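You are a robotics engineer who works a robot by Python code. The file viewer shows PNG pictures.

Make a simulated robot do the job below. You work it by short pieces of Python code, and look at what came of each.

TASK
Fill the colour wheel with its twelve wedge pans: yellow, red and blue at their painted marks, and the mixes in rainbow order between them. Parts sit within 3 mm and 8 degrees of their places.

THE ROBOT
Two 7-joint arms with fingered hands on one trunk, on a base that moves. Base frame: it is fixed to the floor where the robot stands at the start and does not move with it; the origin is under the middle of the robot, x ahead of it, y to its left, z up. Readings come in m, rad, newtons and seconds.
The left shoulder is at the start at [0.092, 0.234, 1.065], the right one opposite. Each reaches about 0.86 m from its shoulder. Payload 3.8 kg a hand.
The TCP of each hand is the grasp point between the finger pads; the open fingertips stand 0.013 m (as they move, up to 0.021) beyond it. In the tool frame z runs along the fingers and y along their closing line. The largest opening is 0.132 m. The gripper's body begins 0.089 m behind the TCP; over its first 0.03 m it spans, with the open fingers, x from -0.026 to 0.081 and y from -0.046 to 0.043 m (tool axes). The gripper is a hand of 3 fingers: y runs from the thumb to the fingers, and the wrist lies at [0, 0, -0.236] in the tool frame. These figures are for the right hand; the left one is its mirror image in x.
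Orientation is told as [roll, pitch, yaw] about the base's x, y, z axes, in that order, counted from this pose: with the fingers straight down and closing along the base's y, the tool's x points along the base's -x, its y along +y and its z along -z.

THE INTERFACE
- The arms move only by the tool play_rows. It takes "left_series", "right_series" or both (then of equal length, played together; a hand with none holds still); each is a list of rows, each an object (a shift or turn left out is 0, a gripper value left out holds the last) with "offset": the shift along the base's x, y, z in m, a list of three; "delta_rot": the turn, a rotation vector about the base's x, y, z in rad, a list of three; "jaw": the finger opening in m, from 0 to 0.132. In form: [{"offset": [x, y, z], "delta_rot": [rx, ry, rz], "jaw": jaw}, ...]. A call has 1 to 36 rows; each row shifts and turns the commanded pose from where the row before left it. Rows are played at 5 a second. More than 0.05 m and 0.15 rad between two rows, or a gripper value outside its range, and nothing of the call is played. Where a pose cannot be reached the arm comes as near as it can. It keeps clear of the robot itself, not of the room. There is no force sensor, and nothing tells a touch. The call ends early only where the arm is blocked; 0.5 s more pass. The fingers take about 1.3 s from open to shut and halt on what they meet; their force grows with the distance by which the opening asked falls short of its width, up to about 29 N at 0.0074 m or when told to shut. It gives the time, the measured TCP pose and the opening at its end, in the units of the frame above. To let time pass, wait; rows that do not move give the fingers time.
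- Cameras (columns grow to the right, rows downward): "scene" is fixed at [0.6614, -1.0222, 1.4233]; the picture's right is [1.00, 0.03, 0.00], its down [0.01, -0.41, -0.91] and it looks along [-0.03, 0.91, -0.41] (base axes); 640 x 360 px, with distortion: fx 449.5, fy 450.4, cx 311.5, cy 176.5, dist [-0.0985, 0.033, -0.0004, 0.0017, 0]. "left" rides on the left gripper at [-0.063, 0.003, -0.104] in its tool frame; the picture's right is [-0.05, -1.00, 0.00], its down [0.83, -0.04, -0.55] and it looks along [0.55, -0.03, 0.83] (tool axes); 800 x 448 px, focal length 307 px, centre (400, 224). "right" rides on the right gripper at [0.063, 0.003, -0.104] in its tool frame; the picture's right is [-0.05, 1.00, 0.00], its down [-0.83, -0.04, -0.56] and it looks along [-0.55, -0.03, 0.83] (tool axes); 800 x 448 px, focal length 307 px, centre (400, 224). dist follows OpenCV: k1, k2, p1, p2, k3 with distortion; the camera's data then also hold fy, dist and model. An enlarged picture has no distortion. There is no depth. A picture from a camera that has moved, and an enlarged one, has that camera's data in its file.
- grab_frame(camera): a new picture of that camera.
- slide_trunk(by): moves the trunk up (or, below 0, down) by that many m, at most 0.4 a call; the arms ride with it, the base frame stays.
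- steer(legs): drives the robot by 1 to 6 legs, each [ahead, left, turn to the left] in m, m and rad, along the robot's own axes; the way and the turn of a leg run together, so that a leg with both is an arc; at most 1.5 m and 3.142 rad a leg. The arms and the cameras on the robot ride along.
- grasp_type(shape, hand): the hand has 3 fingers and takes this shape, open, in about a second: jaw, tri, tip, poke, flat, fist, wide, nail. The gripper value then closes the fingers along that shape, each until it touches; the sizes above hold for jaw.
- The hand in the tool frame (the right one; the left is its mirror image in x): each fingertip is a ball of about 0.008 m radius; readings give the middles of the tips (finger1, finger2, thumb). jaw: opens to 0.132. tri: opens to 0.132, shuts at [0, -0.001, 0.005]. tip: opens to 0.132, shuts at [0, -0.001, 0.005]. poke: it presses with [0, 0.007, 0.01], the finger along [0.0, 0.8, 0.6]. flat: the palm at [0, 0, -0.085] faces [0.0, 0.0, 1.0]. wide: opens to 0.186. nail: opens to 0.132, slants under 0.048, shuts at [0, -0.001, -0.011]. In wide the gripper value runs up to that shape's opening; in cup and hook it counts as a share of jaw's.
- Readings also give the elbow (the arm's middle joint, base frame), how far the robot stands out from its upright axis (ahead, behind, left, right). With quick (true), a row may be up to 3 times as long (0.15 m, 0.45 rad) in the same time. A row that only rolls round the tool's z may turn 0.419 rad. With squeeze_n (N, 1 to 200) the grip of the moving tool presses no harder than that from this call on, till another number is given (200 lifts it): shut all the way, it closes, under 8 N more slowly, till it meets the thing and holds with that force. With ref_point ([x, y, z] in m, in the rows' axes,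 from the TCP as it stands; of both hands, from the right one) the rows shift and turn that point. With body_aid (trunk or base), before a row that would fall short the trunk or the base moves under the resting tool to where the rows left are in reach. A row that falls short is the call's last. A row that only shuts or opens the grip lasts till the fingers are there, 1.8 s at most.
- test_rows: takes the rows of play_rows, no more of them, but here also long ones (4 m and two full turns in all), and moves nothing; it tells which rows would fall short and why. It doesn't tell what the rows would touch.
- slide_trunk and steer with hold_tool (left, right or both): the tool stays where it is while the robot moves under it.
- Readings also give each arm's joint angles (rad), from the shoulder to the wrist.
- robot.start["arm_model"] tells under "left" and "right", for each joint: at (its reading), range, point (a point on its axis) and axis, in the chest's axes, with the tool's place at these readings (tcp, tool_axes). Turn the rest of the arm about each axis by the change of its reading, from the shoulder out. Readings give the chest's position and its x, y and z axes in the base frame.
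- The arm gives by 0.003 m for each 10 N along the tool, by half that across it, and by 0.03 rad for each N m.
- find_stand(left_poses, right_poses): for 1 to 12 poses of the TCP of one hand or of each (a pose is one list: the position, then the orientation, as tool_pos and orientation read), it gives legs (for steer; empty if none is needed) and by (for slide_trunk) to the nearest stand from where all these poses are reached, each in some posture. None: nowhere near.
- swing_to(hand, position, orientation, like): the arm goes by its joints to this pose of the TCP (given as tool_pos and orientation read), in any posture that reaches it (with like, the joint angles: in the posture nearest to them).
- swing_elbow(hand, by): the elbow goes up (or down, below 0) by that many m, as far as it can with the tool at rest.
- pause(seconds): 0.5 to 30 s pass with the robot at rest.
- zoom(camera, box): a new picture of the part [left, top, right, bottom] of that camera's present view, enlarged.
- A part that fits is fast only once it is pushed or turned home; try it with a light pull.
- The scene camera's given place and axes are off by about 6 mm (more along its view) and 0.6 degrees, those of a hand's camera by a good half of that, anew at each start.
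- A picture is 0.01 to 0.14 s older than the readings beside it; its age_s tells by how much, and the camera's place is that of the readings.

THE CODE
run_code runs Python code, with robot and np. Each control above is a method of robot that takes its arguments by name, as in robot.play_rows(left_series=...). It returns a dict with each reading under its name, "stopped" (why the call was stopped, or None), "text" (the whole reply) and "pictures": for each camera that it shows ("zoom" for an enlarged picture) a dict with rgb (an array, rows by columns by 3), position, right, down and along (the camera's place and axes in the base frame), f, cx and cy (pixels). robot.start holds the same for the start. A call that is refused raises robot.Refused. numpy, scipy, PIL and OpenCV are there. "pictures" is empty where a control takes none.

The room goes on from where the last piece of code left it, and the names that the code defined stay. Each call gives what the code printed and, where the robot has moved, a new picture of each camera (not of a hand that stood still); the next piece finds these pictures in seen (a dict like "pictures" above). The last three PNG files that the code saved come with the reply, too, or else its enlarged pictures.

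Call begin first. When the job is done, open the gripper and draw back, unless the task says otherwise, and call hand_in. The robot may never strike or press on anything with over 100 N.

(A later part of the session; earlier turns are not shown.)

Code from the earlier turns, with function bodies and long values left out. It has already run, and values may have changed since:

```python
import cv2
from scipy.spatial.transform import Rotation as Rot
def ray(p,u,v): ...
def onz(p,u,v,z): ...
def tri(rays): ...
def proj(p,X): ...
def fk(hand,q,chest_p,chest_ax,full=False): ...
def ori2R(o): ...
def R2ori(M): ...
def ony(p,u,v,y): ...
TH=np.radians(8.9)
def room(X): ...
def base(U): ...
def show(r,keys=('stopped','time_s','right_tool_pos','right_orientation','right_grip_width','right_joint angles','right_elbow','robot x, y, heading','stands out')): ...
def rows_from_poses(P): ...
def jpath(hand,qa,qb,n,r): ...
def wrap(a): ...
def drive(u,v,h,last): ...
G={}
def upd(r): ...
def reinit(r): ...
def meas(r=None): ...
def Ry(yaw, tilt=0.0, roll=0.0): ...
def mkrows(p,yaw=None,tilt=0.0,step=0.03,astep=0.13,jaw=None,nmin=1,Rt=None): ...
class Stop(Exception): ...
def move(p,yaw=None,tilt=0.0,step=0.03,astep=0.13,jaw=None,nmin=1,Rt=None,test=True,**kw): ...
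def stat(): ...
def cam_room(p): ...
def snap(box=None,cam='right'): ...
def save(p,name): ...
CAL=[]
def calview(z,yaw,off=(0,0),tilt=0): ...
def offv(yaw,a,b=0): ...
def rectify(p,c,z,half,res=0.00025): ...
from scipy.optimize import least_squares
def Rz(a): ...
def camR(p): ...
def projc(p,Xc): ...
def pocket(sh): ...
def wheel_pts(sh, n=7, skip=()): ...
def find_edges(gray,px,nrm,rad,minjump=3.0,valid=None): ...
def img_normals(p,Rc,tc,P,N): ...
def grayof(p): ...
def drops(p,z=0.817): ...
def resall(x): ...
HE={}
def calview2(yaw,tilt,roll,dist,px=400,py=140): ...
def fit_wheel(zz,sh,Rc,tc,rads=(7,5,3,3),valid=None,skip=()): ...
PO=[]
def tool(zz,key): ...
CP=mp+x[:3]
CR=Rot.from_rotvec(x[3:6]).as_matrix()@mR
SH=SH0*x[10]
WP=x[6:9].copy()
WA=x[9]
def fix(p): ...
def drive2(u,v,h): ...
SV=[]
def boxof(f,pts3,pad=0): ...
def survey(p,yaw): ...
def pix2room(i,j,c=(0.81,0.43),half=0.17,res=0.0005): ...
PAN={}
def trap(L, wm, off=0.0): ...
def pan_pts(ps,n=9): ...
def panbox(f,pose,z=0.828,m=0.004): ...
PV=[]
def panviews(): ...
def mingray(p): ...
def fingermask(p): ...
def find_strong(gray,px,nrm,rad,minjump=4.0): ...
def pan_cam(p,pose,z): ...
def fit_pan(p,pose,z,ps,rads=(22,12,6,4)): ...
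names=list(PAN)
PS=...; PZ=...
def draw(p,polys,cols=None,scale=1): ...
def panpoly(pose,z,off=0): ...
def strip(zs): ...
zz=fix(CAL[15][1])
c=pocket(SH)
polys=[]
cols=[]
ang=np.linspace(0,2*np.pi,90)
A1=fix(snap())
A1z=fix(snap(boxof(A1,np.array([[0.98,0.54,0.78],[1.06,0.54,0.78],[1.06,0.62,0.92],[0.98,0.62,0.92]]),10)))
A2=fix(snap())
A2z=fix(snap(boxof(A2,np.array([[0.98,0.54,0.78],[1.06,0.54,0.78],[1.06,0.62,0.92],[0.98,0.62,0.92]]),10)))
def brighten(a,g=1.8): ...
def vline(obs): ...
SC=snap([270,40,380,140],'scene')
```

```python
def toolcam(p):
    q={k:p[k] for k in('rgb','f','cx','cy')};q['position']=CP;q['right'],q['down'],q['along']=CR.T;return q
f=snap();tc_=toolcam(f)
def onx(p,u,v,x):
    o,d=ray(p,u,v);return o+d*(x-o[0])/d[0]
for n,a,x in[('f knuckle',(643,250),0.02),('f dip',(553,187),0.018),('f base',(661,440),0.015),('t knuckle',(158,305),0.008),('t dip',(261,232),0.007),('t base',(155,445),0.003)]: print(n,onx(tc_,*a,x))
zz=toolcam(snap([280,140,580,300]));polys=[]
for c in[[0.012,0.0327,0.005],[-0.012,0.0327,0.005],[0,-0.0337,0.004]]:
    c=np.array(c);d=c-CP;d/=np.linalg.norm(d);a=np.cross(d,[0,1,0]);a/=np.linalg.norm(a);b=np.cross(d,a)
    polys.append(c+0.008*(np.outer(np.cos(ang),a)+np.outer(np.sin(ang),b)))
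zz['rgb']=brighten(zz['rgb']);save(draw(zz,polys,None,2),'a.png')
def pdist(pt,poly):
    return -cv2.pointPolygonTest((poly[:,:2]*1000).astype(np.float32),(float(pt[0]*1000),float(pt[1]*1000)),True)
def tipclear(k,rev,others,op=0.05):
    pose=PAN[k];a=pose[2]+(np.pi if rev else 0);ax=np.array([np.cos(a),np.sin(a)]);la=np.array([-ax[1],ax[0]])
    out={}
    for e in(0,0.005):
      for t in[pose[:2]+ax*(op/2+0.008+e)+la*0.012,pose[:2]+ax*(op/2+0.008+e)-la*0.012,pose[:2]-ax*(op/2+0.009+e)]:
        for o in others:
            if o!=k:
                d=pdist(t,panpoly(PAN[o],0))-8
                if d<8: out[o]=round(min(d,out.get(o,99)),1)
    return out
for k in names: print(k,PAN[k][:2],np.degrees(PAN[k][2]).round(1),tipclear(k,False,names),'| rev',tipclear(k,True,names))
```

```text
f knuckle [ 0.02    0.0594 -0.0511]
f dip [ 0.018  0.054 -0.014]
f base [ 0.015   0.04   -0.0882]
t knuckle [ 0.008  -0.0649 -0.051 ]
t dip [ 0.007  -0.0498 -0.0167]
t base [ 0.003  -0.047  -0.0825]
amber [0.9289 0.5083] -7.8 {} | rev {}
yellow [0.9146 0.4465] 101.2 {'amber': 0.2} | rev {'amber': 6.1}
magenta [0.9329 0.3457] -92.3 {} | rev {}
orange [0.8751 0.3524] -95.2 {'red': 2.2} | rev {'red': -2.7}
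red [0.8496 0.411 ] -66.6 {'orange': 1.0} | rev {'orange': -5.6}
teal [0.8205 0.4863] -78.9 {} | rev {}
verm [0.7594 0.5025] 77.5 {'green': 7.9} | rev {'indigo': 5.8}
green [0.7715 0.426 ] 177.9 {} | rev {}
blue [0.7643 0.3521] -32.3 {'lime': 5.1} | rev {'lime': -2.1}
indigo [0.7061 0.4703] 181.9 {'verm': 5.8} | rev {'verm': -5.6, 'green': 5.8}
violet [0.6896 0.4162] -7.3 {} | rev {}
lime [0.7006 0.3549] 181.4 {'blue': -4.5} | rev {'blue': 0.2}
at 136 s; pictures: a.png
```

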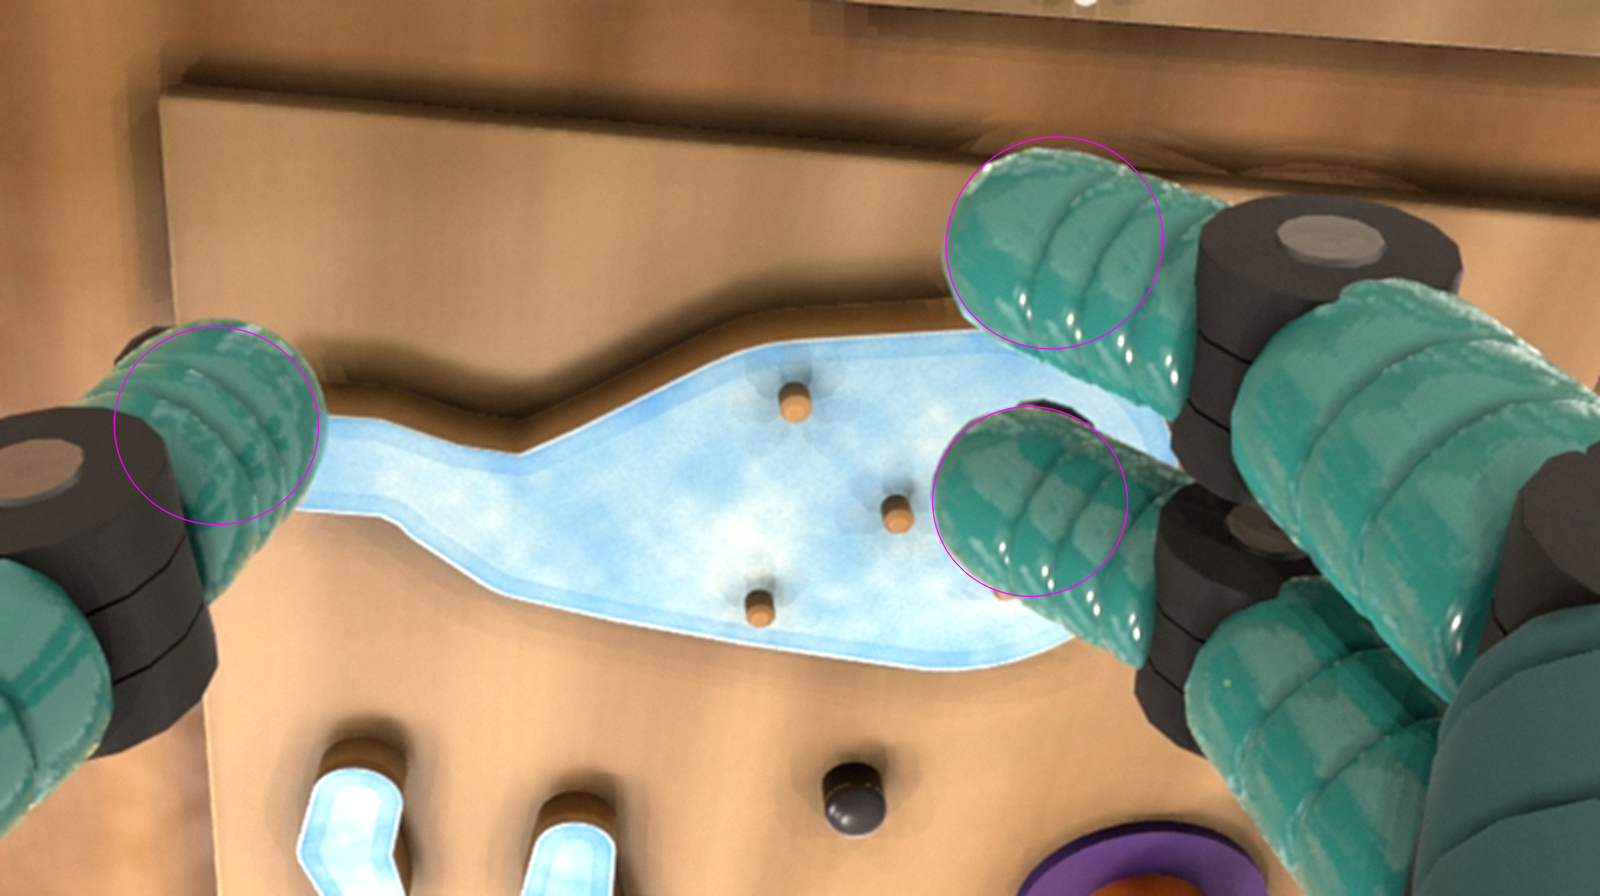

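```python
SCL=HE['avg'][10]
def extra_pts(ex):
    Rr,rc,rd,rt=ex;P=[];N=[];K=[]
    for a in np.linspace(0,2*np.pi,144,endpoint=False):
        d=np.array([np.cos(a),np.sin(a),0]);P.append(d*Rr);N.append(d);K.append(12)
    g=np.arccos(rd/(rt-rc))
    for k in(0,4,8):
        M=Rz(k*np.pi/6)
        for a in np.linspace(g+0.05,2*np.pi-g-0.05,18):
            d=np.array([np.cos(a),np.sin(a),0]);P.append(M@(np.array([rc,0,0])+rd*d));N.append(-M@d);K.append(13)
        for sg in(-1,1):
            d=np.array([np.cos(g),sg*np.sin(g),0]);A=np.array([rc,0,0])+rd*d;B=np.array([rt,0,0])
            for s in np.linspace(0.1,0.8,6): P.append(M@(A+(B-A)*s));N.append(-M@d);K.append(13)
    return np.array(P),np.array(N),np.array(K)
EX=np.array([0.1038,0.0322,0.0104,0.0495])
for it in range(3):
    D=[];P,N,K=extra_pts(EX)
    for (f,zz),(Rc,tc) in zip(CAL,PO):
        a,n=img_normals(zz,Rc,tc*SCL,P,N);e,ok=find_edges(mingray(zz),a,n,4,minjump=5);D.append((zz,Rc,tc*SCL,e,n,ok))
    def re(x):
        P,N,K=extra_pts(x);return np.concatenate([((projc(zz,P[ok]@Rc.T+tc)-e[ok])*n[ok]).sum(1) for zz,Rc,tc,e,n,ok in D])
    s=least_squares(re,EX,loss='cauchy',f_scale=0.3,x_scale=[.001]*4);EX=s.x;print(EX*1000,np.median(np.abs(s.fun)))
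def drive3(u,v,h,turn_first):
    r=G['r'];x,y,hd=r['robot x, y, heading'];T=base([u,v,0]);H=np.radians(h)+TH;dh=wrap(H-hd)
    hh=H if turn_first else hd
    d=np.array([T[0]-x,T[1]-y]);c,s=np.cos(hh),np.sin(hh);dl=[float(c*d[0]+s*d[1]),float(-s*d[0]+c*d[1]),0.0]
    legs=([dl] if np.hypot(*dl[:2])>0.015 else [])
    if abs(dh)>0.03: legs=([[0.0,0.0,float(dh)]]+legs) if turn_first else legs+[[0.0,0.0,float(dh)]]
    if not legs: return r
    y0=G['yaw'];r=robot.steer(legs=legs)
    reinit(r);yy=y0+wrap(r['robot x, y, heading'][2]-hd);G['yaw']=yy+wrap(G['yaw']-yy)
    if r['stopped']: raise Stop(r['text'])
    return r
move([0.68,0.30,0.96],0.2)
r=drive3(0.23,0.20,60,True);stat();print(room(r['robot x, y, heading'][:2]+[0]))
```

```text
[103.941   31.9726  10.2769  49.5083] 0.15453637525425235
[103.9414  31.9701  10.2758  49.5101] 0.16635048813395242
[103.9414  31.9699  10.2755  49.5102] 0.16672465832511837
t 140.7 tcp [0.6867 0.409  0.9576] cmd [0.6867 0.409  0.9576] ori [ 0.     -0.004   0.2727] yaw 0.2727 w 0.0491 q [2.203, 1.735, -1.36, 2.171, 1.957, -1.644, 0.155] elb [0.7867 0.1287 1.1644]
[0.228  0.1998 0.    ]
at 141 s; pictures: scene, right, left
```

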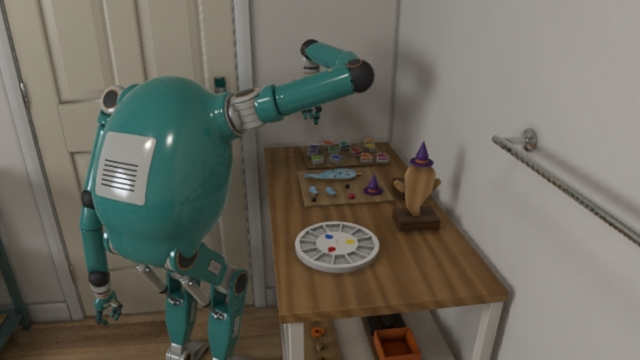

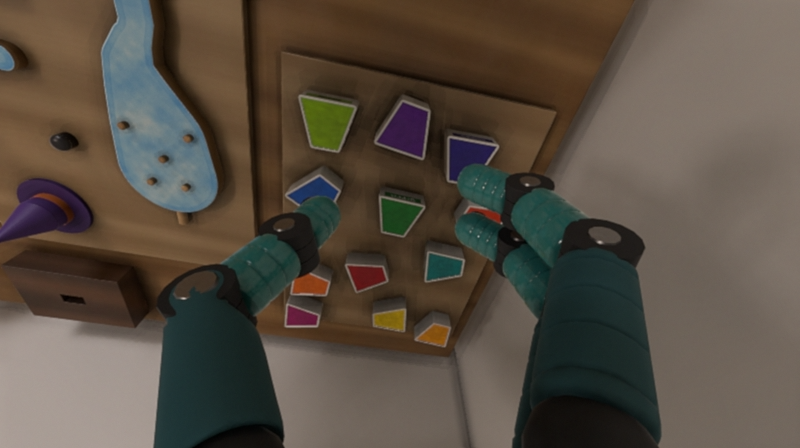

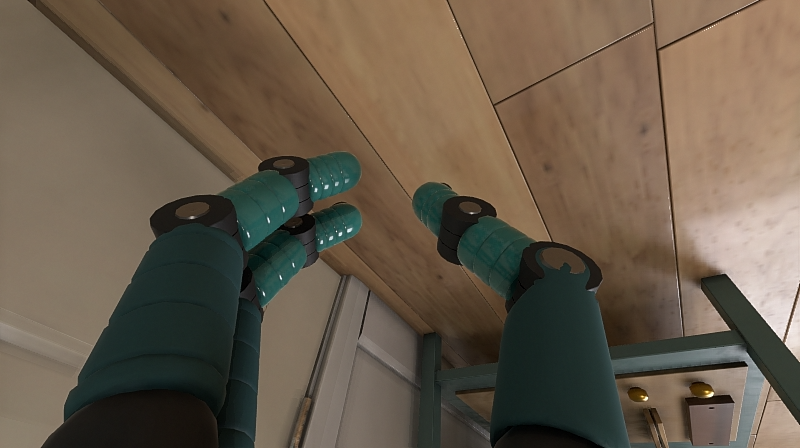

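```python
def rebase(p):
    G['p']=p['ap'].copy();G['R']=p['aR'].copy();y=R2ori(G['R'])[2];G['yaw']=G['yaw']+wrap(y-G['yaw'])
def settle(t=0.5): return upd(robot.pause(seconds=t))
def pickyaw(a,tp):
    # yaw that keeps joint 7 in range
    r=G['r'];q7=r['right_joint angles'][6]
    c=[a+2*np.pi*n for n in(-2,-1,0,1,2)]
    return min(c,key=lambda y:abs(q7-(y-G['yaw'])))
HB=[320,130,480,260]
def look_pan(k):
    f=fix(snap());zz=fix(snap(panbox(f,PAN[k],m=0.012)))
    pose,e,n,ok,m=fit_pan(zz,PAN[k],PZ,PS,rads=(20,12,6,4))
    print(k,'pose',pose[:2],np.degrees(pose[2]).round(2),'d',((pose-PAN[k])*[1000,1000,57.3]).round(2),ok.sum(),round(m,2),'| tool',zz['ap'],np.degrees(R2ori(zz['aR'])).round(2))
    return zz,pose,m
def hover(k,rev=False,op=0.047,z=0.028):
    pose=PAN[k];yaw=pickyaw(pose[2]-np.pi/2+(np.pi if rev else 0),None)
    move([pose[0],min(pose[1],0.45),0.92],yaw,jaw=op)
    move([pose[0],pose[1],PZ+z],yaw,step=0.02);settle()
    zz,pose,m=look_pan(k);return zz,pose
zz,pose=hover('yellow');stat()
save(draw(zz,[panpoly(pose,PZ)]),'a.png')
```

```text
yellow pose [0.9144 0.4463] 101.2 d [-0.28 -0.19  0.03] 72 0.11 | tool [0.9165 0.4462 0.8548] [-0.23 -0.03 11.24]
t 144.5 tcp [0.9163 0.4464 0.8546] cmd [0.9146 0.4465 0.8557] ori [-0.004  -0.001   0.1957] yaw 0.1949 w 0.0469 q [1.913, 1.585, -1.491, 1.37, 1.799, -1.457, -0.506] elb [0.7992 0.1727 1.1198]
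at 144 s; pictures: scene, right, a.png
```

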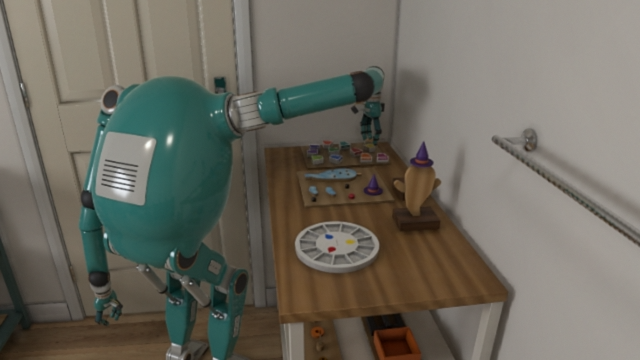

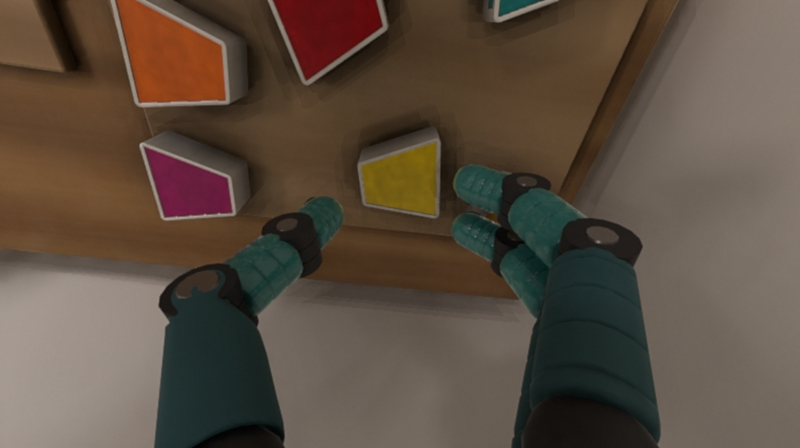

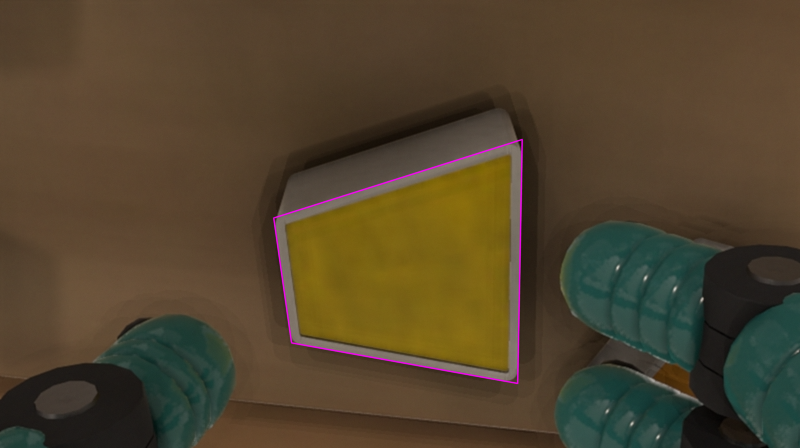

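```python
def descend(k,zz,pose,rev=False,shift=0.0,dz=0.0):
    PAN[k]=pose;rebase(zz)
    a=pose[2]+(np.pi if rev else 0);yaw=G['yaw']+wrap(a-np.pi/2-G['yaw'])
    t=np.r_[pose[:2]+shift*np.array([np.cos(a),np.sin(a)]),PZ+dz]
    move(t+[0,0,0.02],yaw,step=0.01);move(t,yaw,step=0.007);settle()
    return look_pan(k)
zz,pose,m=descend('yellow',zz,pose,shift=-0.0007);stat()
save(draw(zz,[panpoly(pose,PZ)]),'a.png');save(snap([340,120,400,165],'scene'),'b.png')
```

```text
yellow pose [0.9151 0.446 ] 101.19 d [ 0.69 -0.32 -0.01] 72 0.28 | tool [0.914  0.4452 0.8291] [ 0.15  0.11 11.22]
t 146.5 tcp [0.9141 0.4452 0.8295] cmd [0.9145 0.4456 0.8277] ori [0.002  0.002  0.1967] yaw 0.1954 w 0.0469 q [1.861, 1.58, -1.496, 1.391, 1.799, -1.393, -0.497] elb [0.7988 0.1713 1.1135]
at 147 s; pictures: scene, right, a.png, b.png
```

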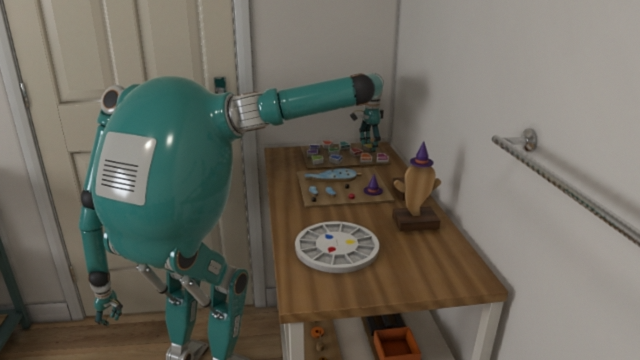

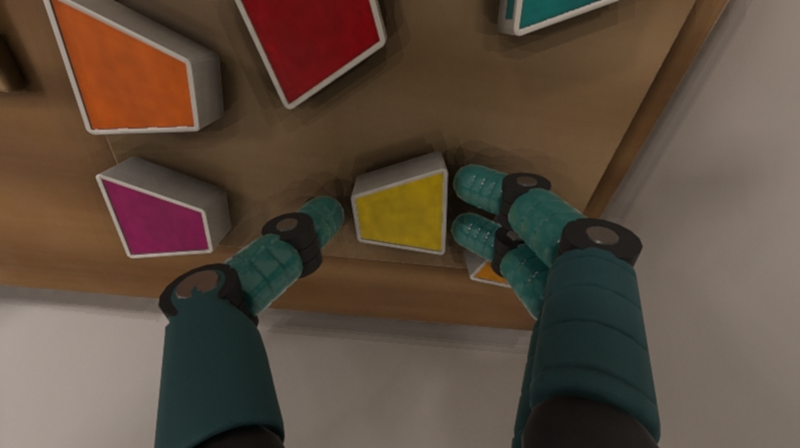

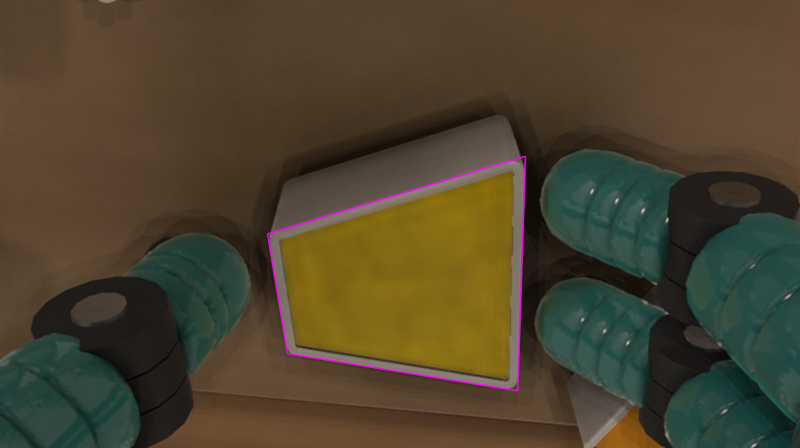

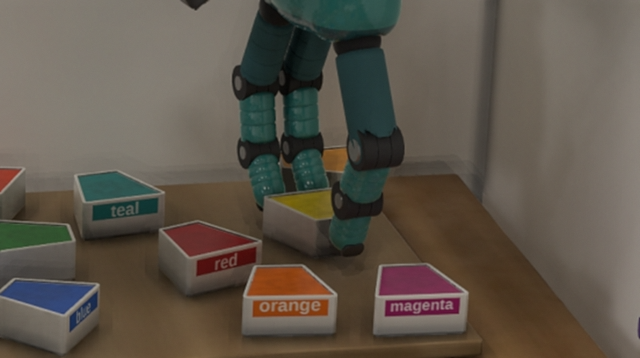

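```python
PH=0.0197
def fit_hand(zz,rev=False,init=None,prior=None):
    # pose of the pan's top in the tool frame
    p=toolcam(zz);g=mingray(p);P,N,E=pan_pts(PS,15)
    Rn=np.array([[0,1,0],[1,0,0],[0,0,-1.]])   # pan x -> tool y
    if rev: Rn=Rn@Rz(np.pi)
    x=np.zeros(6) if init is None else np.array(init)
    def cam(x): return CR.T@Rot.from_rotvec(x[3:]).as_matrix()@Rn,CR.T@(x[:3]-CP)
    for rad in(22,12,6,4,3):
        Rc,tc=cam(x);a,n=img_normals(p,Rc,tc,P,N);e,ok=find_strong(g,a,n,rad)
        if rad>8: ok&=E>=4
        w=(3.0 if rad>8 else 0.05)
        def res(y):
            Rc,tc=cam(y);return np.r_[((projc(p,P[ok]@Rc.T+tc)-e[ok])*n[ok]).sum(1),w*y[2]/0.002,w*y[3]/0.03,w*y[4]/0.03]
        s=least_squares(res,x,loss='cauchy',f_scale=max(0.4,rad/6),x_scale=[.001]*3+[.02]*3);x=s.x
    m=np.median(np.abs(s.fun[:-3]))
    print('  in hand mm',(x[:3]*1000).round(2),'deg',np.degrees(x[3:]).round(2),ok.sum(),round(m,2))
    Rp=Rot.from_rotvec(x[3:]).as_matrix()@Rn
    return dict(x=x,t=x[:3],R=Rp,m=m,p=p)
def handpoly(H,dz=0,off=0): return (trap(PS[0],PS[1],off)-[0,0,dz])@H['R'].T+H['t']
HB=[320,150,480,270]
fit_hand(snap(HB))
r=upd(robot.play_rows(right_series=[{'jaw':0.0},{},{}],squeeze_n=8));print(r['right_grip_width'],r['right_fingertips'],r['stopped'])
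H=fit_hand(snap(HB));im1=draw(H['p'],[handpoly(H)])
move(G['p']+[0,0,0.03],step=0.008);settle();print(G['r']['right_grip_width'])
H=fit_hand(snap(HB));save(brighten(np.vstack([im1,draw(H['p'],[handpoly(H),handpoly(H,PH)])]),1.5),'a.png')
save(snap([340,115,400,160],'scene'),'b.png')
```

```text
in hand mm [-1.09  0.57  1.2 ] deg [ 0.21 -0.28  0.06] 120 0.13
0.0352 [[0.0123, 0.0253, 0.0048], [-0.0112, 0.0255, 0.0054], [-0.0004, -0.0255, 0.0041]] None
  in hand mm [-1.11 -0.12  1.21] deg [ 1.36 -0.43  0.04] 105 0.1
0.0356
  in hand mm [-1.11 -0.53  1.1 ] deg [ 0.92 -0.41  0.04] 104 0.16
at 150 s; pictures: scene, right, a.png, b.png
```

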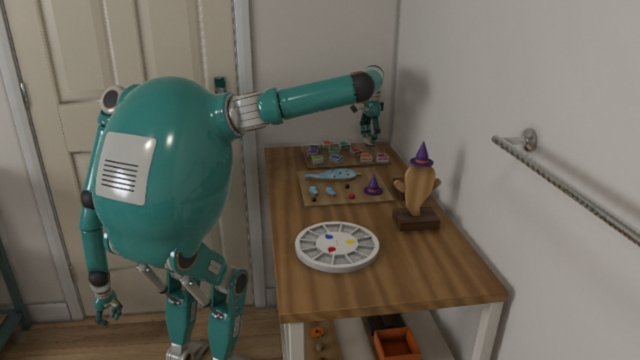

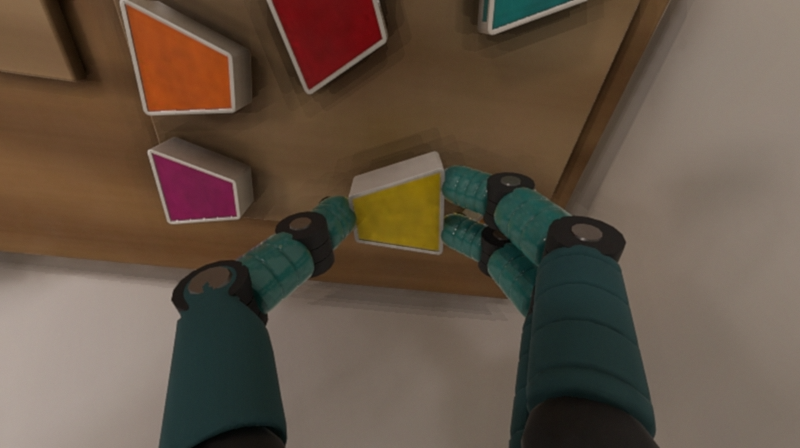

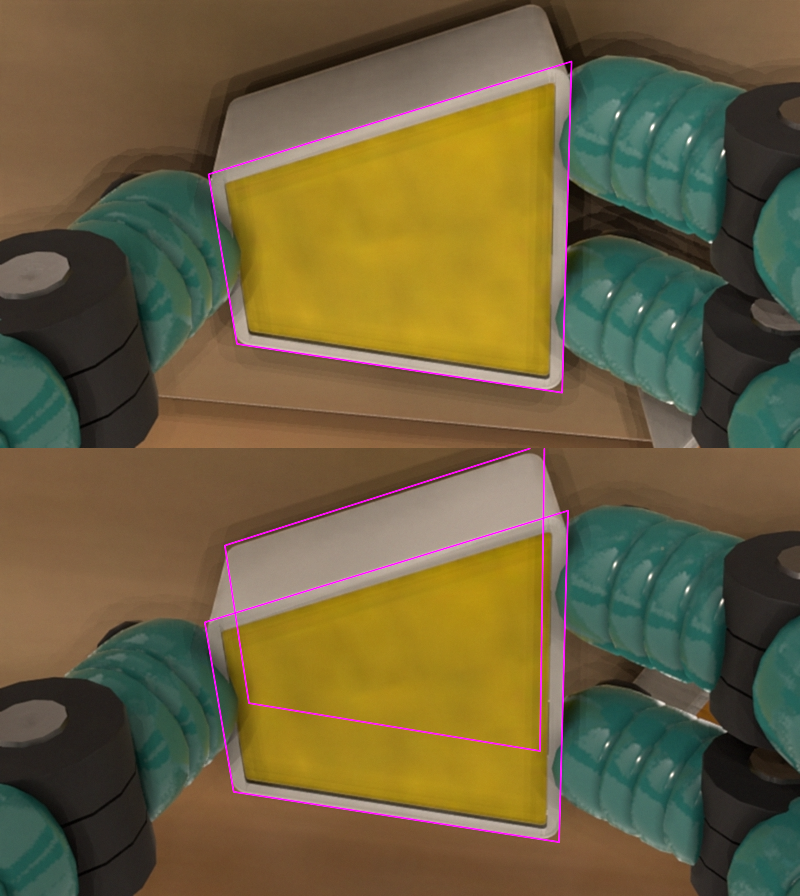

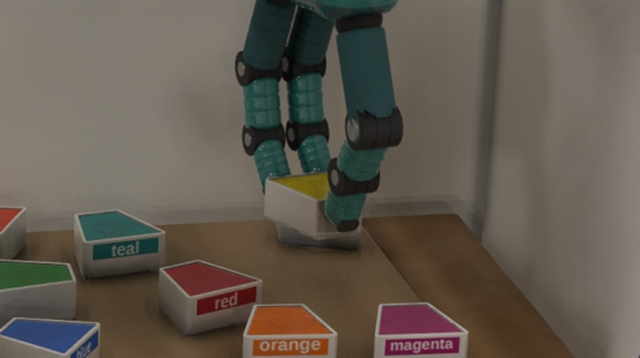

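```python
SLOT=dict(yellow=0,lime=1,green=2,teal=3,blue=4,indigo=5,violet=6,magenta=7,red=8,verm=9,orange=10,amber=11)
PLACED={}
RC=(SH[0]+SH[1])/2
FM=[np.array([(358,195),(320,190),(275,210),(238,253),(205,256),(155,285),(150,448),(292,448),(272,307),(337,267),(358,237)],float),
    np.array([(438,161),(500,165),(545,175),(570,210),(645,220),(665,448),(510,448),(520,322),(473,277),(438,247)],float)]
def slotpose(k,z=0.0):
    a=WA+k*np.pi/6;return np.array([WP[0]+RC*np.cos(a),WP[1]+RC*np.sin(a),a])
def setcam(p,tp,tR):
    q={k:p[k] for k in('rgb','f','cx','cy')};q['position']=tp+tR@CP;q['right'],q['down'],q['along']=(tR@CR).T;return q
def occl(p,tp,tR,H):
    m=np.zeros(p['rgb'].shape[:2],np.uint8);sc=p['f']/306.7
    for F in FM: cv2.fillPoly(m,[np.round((F-[400,224])*sc+[p['cx'],p['cy']]).astype(np.int32)],1)
    q=setcam(p,tp,tR);sol=[]
    if H is not None: sol.append(np.vstack([handpoly(H,0,-0.0005),handpoly(H,PH,-0.0005)])@tR.T+tp)
    for k in PLACED.values():
        sol.append(np.vstack([panpoly(slotpose(k),WP[2]+0.0125,-0.0008),panpoly(slotpose(k),WP[2],-0.0008)]))
    for X in sol:
        if ((X-q['position'])@q['along']).min()>0.02:
            cv2.fillConvexPoly(m,cv2.convexHull(np.round(np.clip(proj(q,X),-1e4,1e4)).astype(np.int32)),1)
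    return cv2.dilate(m,np.ones((7,7),np.uint8))==0
def locate(pics,H,verbose=True):
    P1,N1,K1=wheel_pts(SH,9);P2,N2,K2=extra_pts(EX)
    keep=~np.isin(K1,list(PLACED.values()));P=np.vstack([P1[keep],P2]);N=np.vstack([N1[keep],N2]);K=np.r_[K1[keep],K2]
    Pw=P@Rz(WA).T+WP;Nw=N@Rz(WA).T
    tp0,tR0=pics[0]['ap'],pics[0]['aR'];x=np.zeros(6);gs=[mingray(p) for p in pics]
    def pose(x): return tp0+x[:3],Rot.from_rotvec(x[3:]).as_matrix()@tR0
    for rmm in(2.0,1.2,0.7,0.5):
        tp,tR=pose(x);D=[]
        for p,g in zip(pics,gs):
            C=tR@CR;Rc=C.T;tc=-C.T@(tp+tR@CP);rad=max(2.5,rmm*1e-3*p['f']/0.14)
            front=(Pw@Rc.T+tc)[:,2]>0.03
            a,n=img_normals(p,Rc,tc,Pw,Nw);e,ok=find_edges(g,a,n,rad,minjump=3,valid=occl(p,tp,tR,H));D.append((p,e,n,ok&front))
        def res(y):
            tp,tR=pose(y);C=tR@CR;X=(Pw-(tp+tR@CP))@C
            return np.concatenate([((projc(p,X[ok])-e[ok])*n[ok]).sum(1)*(600/p['f'])**0.5 for p,e,n,ok in D]+[y[3:5]/0.001*0.4])
        s=least_squares(res,x,loss='cauchy',f_scale=0.3 if rmm<1 else 1.0,x_scale=[.001]*3+[.01]*3);x=s.x
    m=np.median(np.abs(s.fun[:-2]))
    if verbose: print('  vision-reading mm',(x[:3]*1000).round(2),'deg',np.degrees(x[3:]).round(2),[int(d[3].sum()) for d in D],round(m,2))
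    tp,tR=pose(x);return tp,tR,m,D
def wheelpics():
    return [fix(snap(b)) for b in([20,0,420,224],[290,60,560,211],[250,170,560,344])]
def want(H,k,h):
    # tool pose that puts the pan's bottom h above the wheel's top, over pocket k
    sp=slotpose(k);Rt=Rz(sp[2])@H['R'].T
    return np.array([sp[0],sp[1],WP[2]+h+PH])-Rt@H['t'],Rt
def panerr(tp,tR,H,k):
    sp=slotpose(k);b=tp+tR@(H['t']-H['R']@[0,0,PH]);d=Rz(-sp[2])@(b-[sp[0],sp[1],WP[2]])
    a=Rot.from_matrix(Rz(-sp[2])@tR@H['R']).as_rotvec()
    print('  pan bottom vs pocket: radial %.2f tang %.2f height %.2f mm'%tuple(d*1000),'tilt/yaw deg',np.degrees(a).round(2));return d,a
def goR(p,Rt,**kw):
    y=R2ori(Rt)[2];return move(p,G['yaw']+wrap(y-G['yaw']),Rt=Rt,**kw)
def to_wheel(H,k,stand=(0.21,0.08,0)):
    move([G['p'][0],min(G['p'][1],0.45),0.90],step=0.02);move([0.72,0.39,0.94])
    drive3(*stand,False)
    p,Rt=want(H,k,0.012);y=pickyaw(R2ori(Rt)[2],None)
    move([p[0],p[1],0.92],y);move(p,y,Rt=Rt,step=0.02);settle()
def check(k,rev,H):
    H=fit_hand(snap(HB),rev,H['x']);pics=wheelpics();tp,tR,m,D=locate(pics,H);d,a=panerr(tp,tR,H,k)
    return dict(H=H,pics=pics,tp=tp,tR=tR,m=m,D=D,d=d,a=a)
def showcheck(c,k,name='a.png'):
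    ims=[]
    for (p,e,n,ok) in c['D']:
        q=setcam(p,c['tp'],c['tR']);im=draw(q,[pocket(SH)@Rz(WA+k*np.pi/6).T+WP,handpoly(c['H'],PH)@c['tR'].T+c['tp']],[(255,0,255),(0,255,255)])
        for a in e[ok]: cv2.circle(im,(int(round(a[0])),int(round(a[1]))),1,(0,255,0),-1)
        ims.append(im)
    ims.append(draw(c['H']['p'],[handpoly(c['H'])]))
    ims=[cv2.resize(i,(800,448)) for i in ims]
    save(np.vstack([np.hstack(ims[:2]),np.hstack(ims[2:])]),name)
to_wheel(H,0);stat()
c=check(0,False,H);showcheck(c,0)
```

```text
t 160.0 tcp [ 0.7484 -0.1813  0.8489] cmd [ 0.7489 -0.1817  0.8484] ori [ 0.022   0.009  -1.6103] yaw -1.6122 w 0.0001 q [1.944, 1.353, -1.391, 1.754, 1.703, -1.452, 0.874] elb [ 0.5245 -0.3843  1.1109]
  in hand mm [-0.81  2.24  1.73] deg [-2.53 -6.54 -2.73] 15 0.27
  vision-reading mm [ 0.35  0.42 -0.03] deg [-0.03  0.04  0.02] [240, 80, 66] 0.28
  pan bottom vs pocket: radial 4.26 tang -1.36 height 11.69 mm tilt/yaw deg [-6.08 -3.73  2.79]
at 160 s; pictures: scene, right, left, a.png
```

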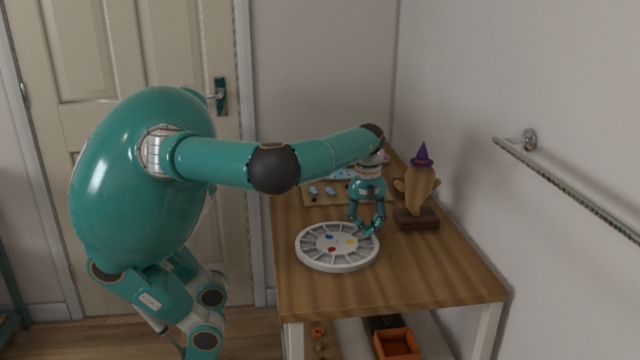

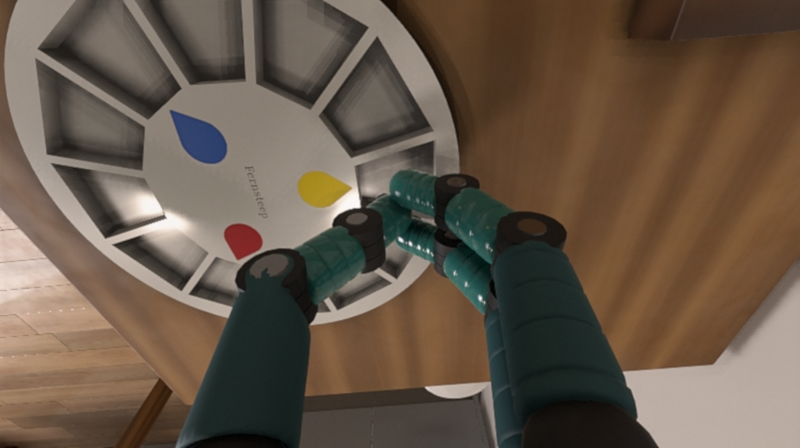

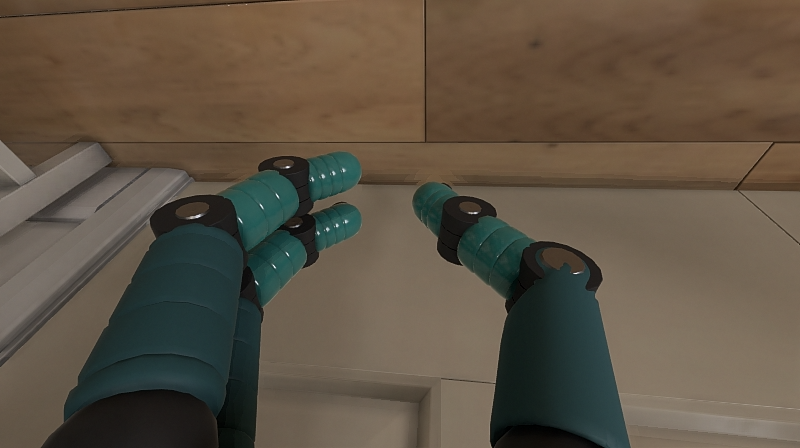

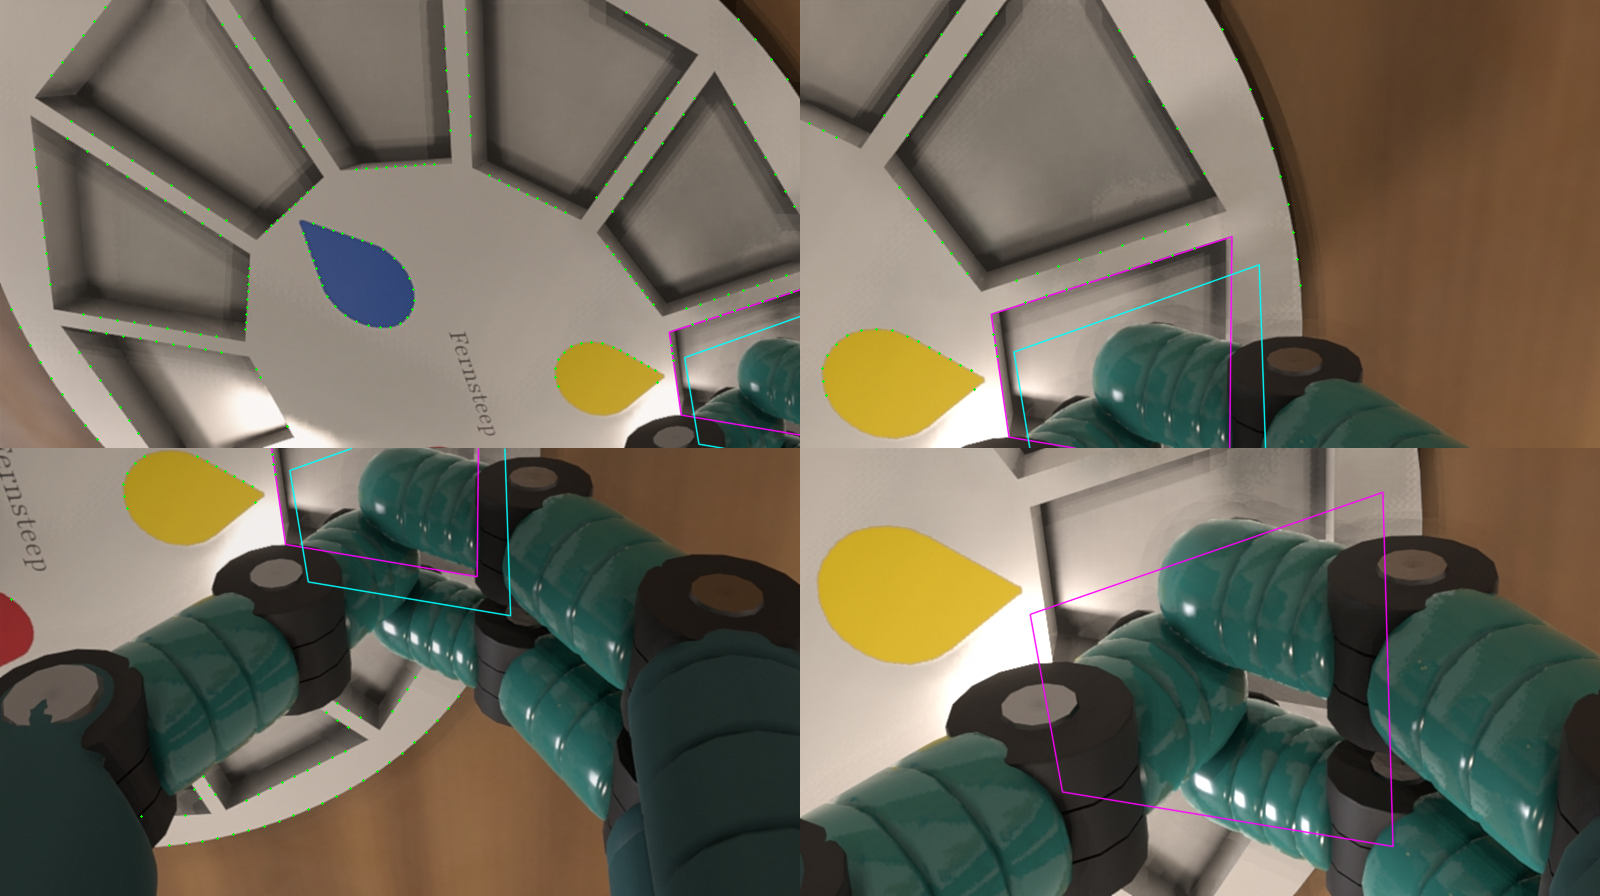

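```python
move([0.68,-0.15,0.97],-0.8,jaw=0.13);settle()
save(snap([290,125,410,192],'scene'),'a.png');save(snap([260,140,440,240],'scene'),'b.png')
```

```text
at 162 s; pictures: scene, right, a.png, b.png
```

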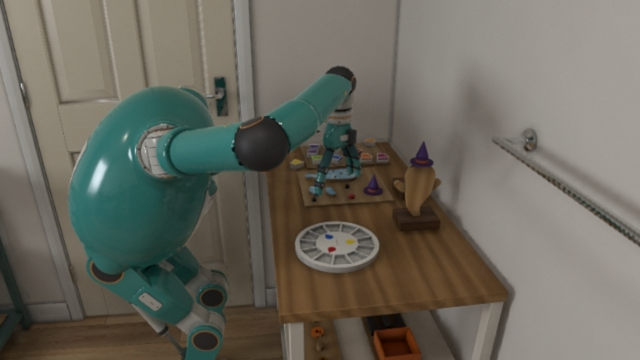

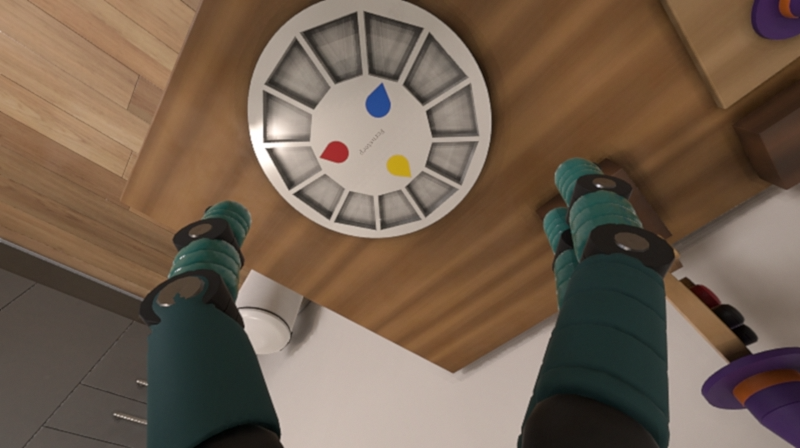

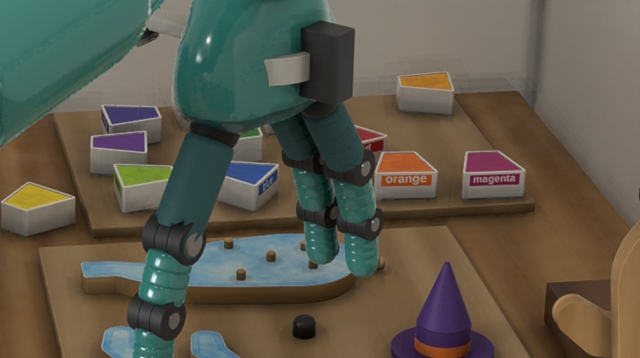

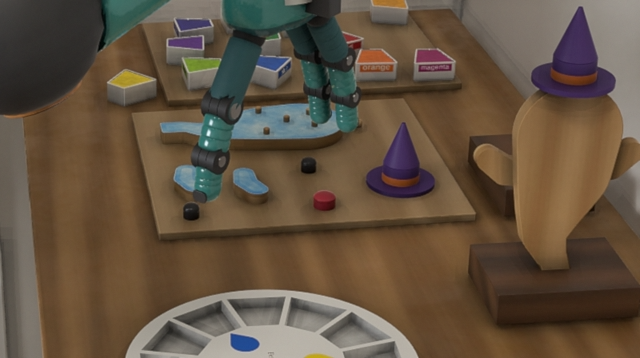

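```python
move([0.64,-0.2,0.96],-0.8)
drive3(0.21,0.08,50,True);stat()
move([0.64,0.36,0.95],0.0);settle();f=fix(snap());stat()
save(rectify(f,[0.76,0.40],PZ,0.22,0.0005),'a.png')
for k in names:
    if k in('yellow',): continue
    zz=fix(snap(panbox(f,PAN[k],m=0.008)));pose,e,n,ok,m=fit_pan(zz,PAN[k],PZ,PS);print(k,((pose-PAN[k])*[1000,1000,57.3]).round(1),ok.sum(),round(m,2))
```

```text
t 166.1 tcp [0.7039 0.235  0.9613] cmd [0.7039 0.235  0.9613] ori [0.003  0.002  0.0827] yaw 0.0827 w 0.1305 q [2.107, 1.639, -1.244, 2.084, 1.937, -1.676, 0.185] elb [ 0.7545 -0.0571  1.1544]
t 167.9 tcp [0.6396 0.359  0.95  ] cmd [0.64 0.36 0.95] ori [-0.001   0.002   0.0017] yaw 0.0 w 0.1305 q [2.171, 1.19, -1.288, 1.861, 1.869, -1.663, 0.485] elb [0.7524 0.0863 1.1509]
amber [2.4 0.  0. ] 72 0.25
magenta [ 2.3 -0.8 -0. ] 72 0.22
orange [ 1.9 -0.7 -0. ] 72 0.29
red [ 1.9 -0.5 -0. ] 72 0.26
teal [ 1.8 -0.2  0.1] 65 0.32
verm [ 1.5 -0.3  0.1] 41 0.18
green [ 1.5 -0.5  0. ] 72 0.33
blue [ 1.4 -0.8 -0. ] 72 0.24
indigo [ 1.3 -0.4  0.1] 69 0.41
violet [ 1.1 -0.6 -0. ] 72 0.21
lime [ 1.2 -0.8 -0. ] 72 0.33
at 168 s; pictures: scene, right, left, a.png
```

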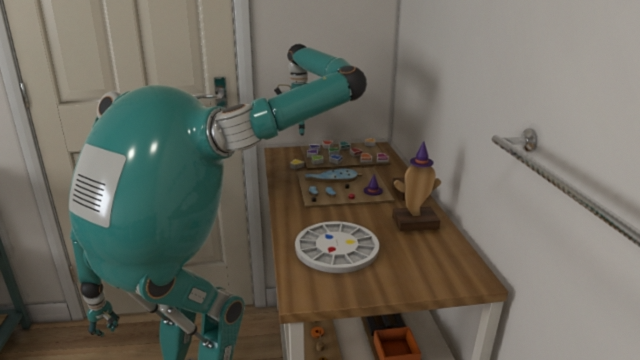

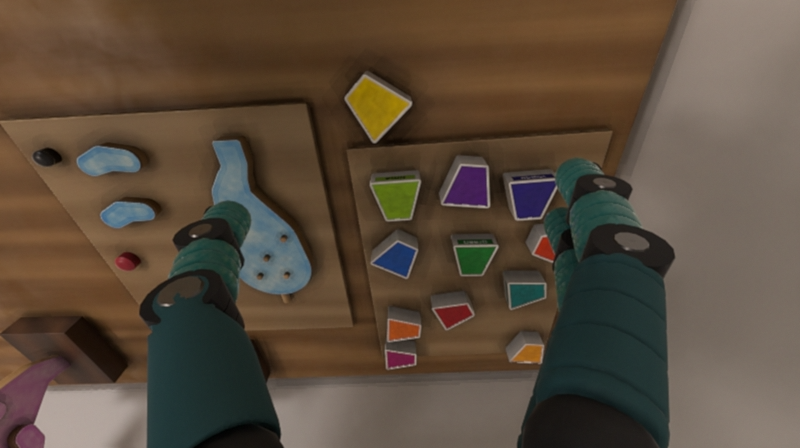

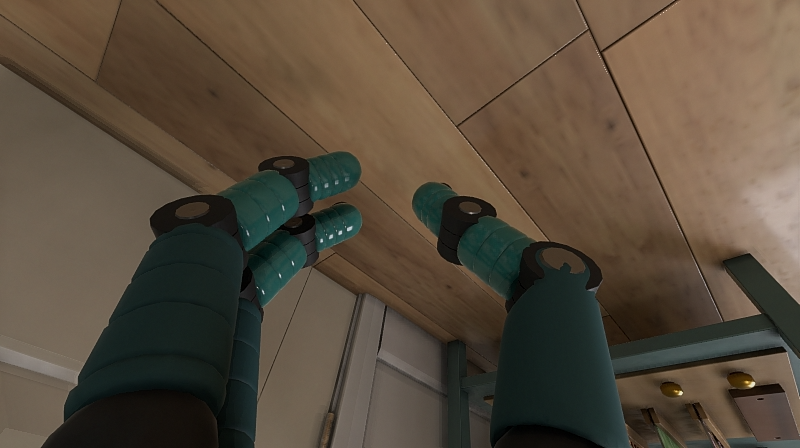

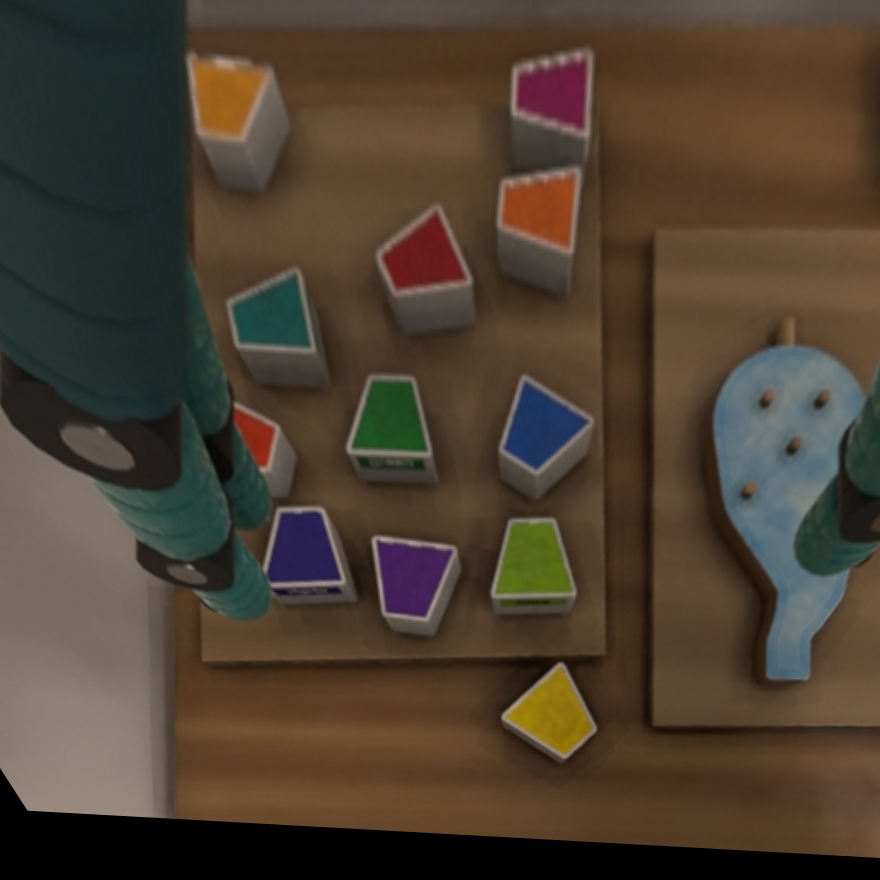

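```python
ZT={k:PZ for k in names};ZT['yellow']=0.820
c0=onz(f,377,107,0.820);PAN['yellow']=np.array([c0[0],c0[1],np.radians(41.6)])
def look_pan(k,free=True):
    f=fix(snap());zz=fix(snap(panbox(f,PAN[k],z=ZT[k],m=0.012)))
    pose,e,n,ok,m=fit_pan(zz,PAN[k],ZT[k],PS,rads=(20,12,6,4));z=ZT[k]
    if free:
        P,N,E=pan_pts(PS)
        def res(x):
            Rc,tc=pan_cam(zz,x[:3],x[3]);return ((projc(zz,P[ok]@Rc.T+tc)-e[ok])*n[ok]).sum(1)
        s=least_squares(res,np.r_[pose,z],loss='cauchy',f_scale=0.5,x_scale=[.001,.001,.03,.001]);pose=s.x[:3];z=s.x[3];m=np.median(np.abs(s.fun))
    print(k,'pose',pose[:2],np.degrees(pose[2]).round(2),'z %.4f'%z,'d',((pose-PAN[k])*[1000,1000,57.3]).round(2),ok.sum(),round(m,2),'| tool',zz['ap'],np.degrees(R2ori(zz['aR'])).round(2))
    zz['pz']=z
    return zz,pose,m
zz,PAN['yellow'],m=look_pan('yellow')
def hover(k,rev=False,op=0.047,z=0.028):
    pose=PAN[k];yaw=pickyaw(pose[2]-np.pi/2+(np.pi if rev else 0),None)
    move([min(pose[0],0.9),min(pose[1],0.45),0.92],yaw,jaw=op)
    move([pose[0],pose[1],ZT[k]+z],yaw,step=0.02);settle()
    zz,pose,m=look_pan(k);return zz,pose
zz,pose=hover('yellow');stat()
f=fix(snap());im=rectify(f,pose[:2],0.808,0.06,0.00015)
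a=pose[2];ax=np.array([np.cos(a),np.sin(a)]);la=np.array([-ax[1],ax[0]])
for t in[pose[:2]+ax*0.0315+la*0.012,pose[:2]+ax*0.0315-la*0.012]:
    print(t);cv2.circle(im,(int(400-(t[1]-pose[1])/0.00015),int(400-(t[0]-pose[0])/0.00015)),int(0.008/0.00015),(255,0,255),1)
save(brighten(im,1.5),'a.png')
```

```text
yellow pose [0.6239 0.3418] 42.32 z 0.8203 d [-0.8  -2.1   0.72] 72 0.11 | tool [0.6397 0.3595 0.9498] [-0.06  0.09  0.04]
yellow pose [0.6237 0.3424] 42.3 z 0.8209 d [-0.14  0.6  -0.02] 72 0.11 | tool [0.6244 0.3409 0.8468] [  0.03  -0.07 -47.78]
t 171.6 tcp [0.6248 0.3404 0.8468] cmd [0.6239 0.3418 0.848 ] ori [ 0.001  -0.001  -0.8343] yaw -0.8321 w 0.0484 q [2.051, 1.206, -1.44, 2.039, 1.707, -1.435, 1.417] elb [0.7617 0.0778 1.1224]
[0.639  0.3725]
[0.6551 0.3547]
at 172 s; pictures: scene, right, a.png
```

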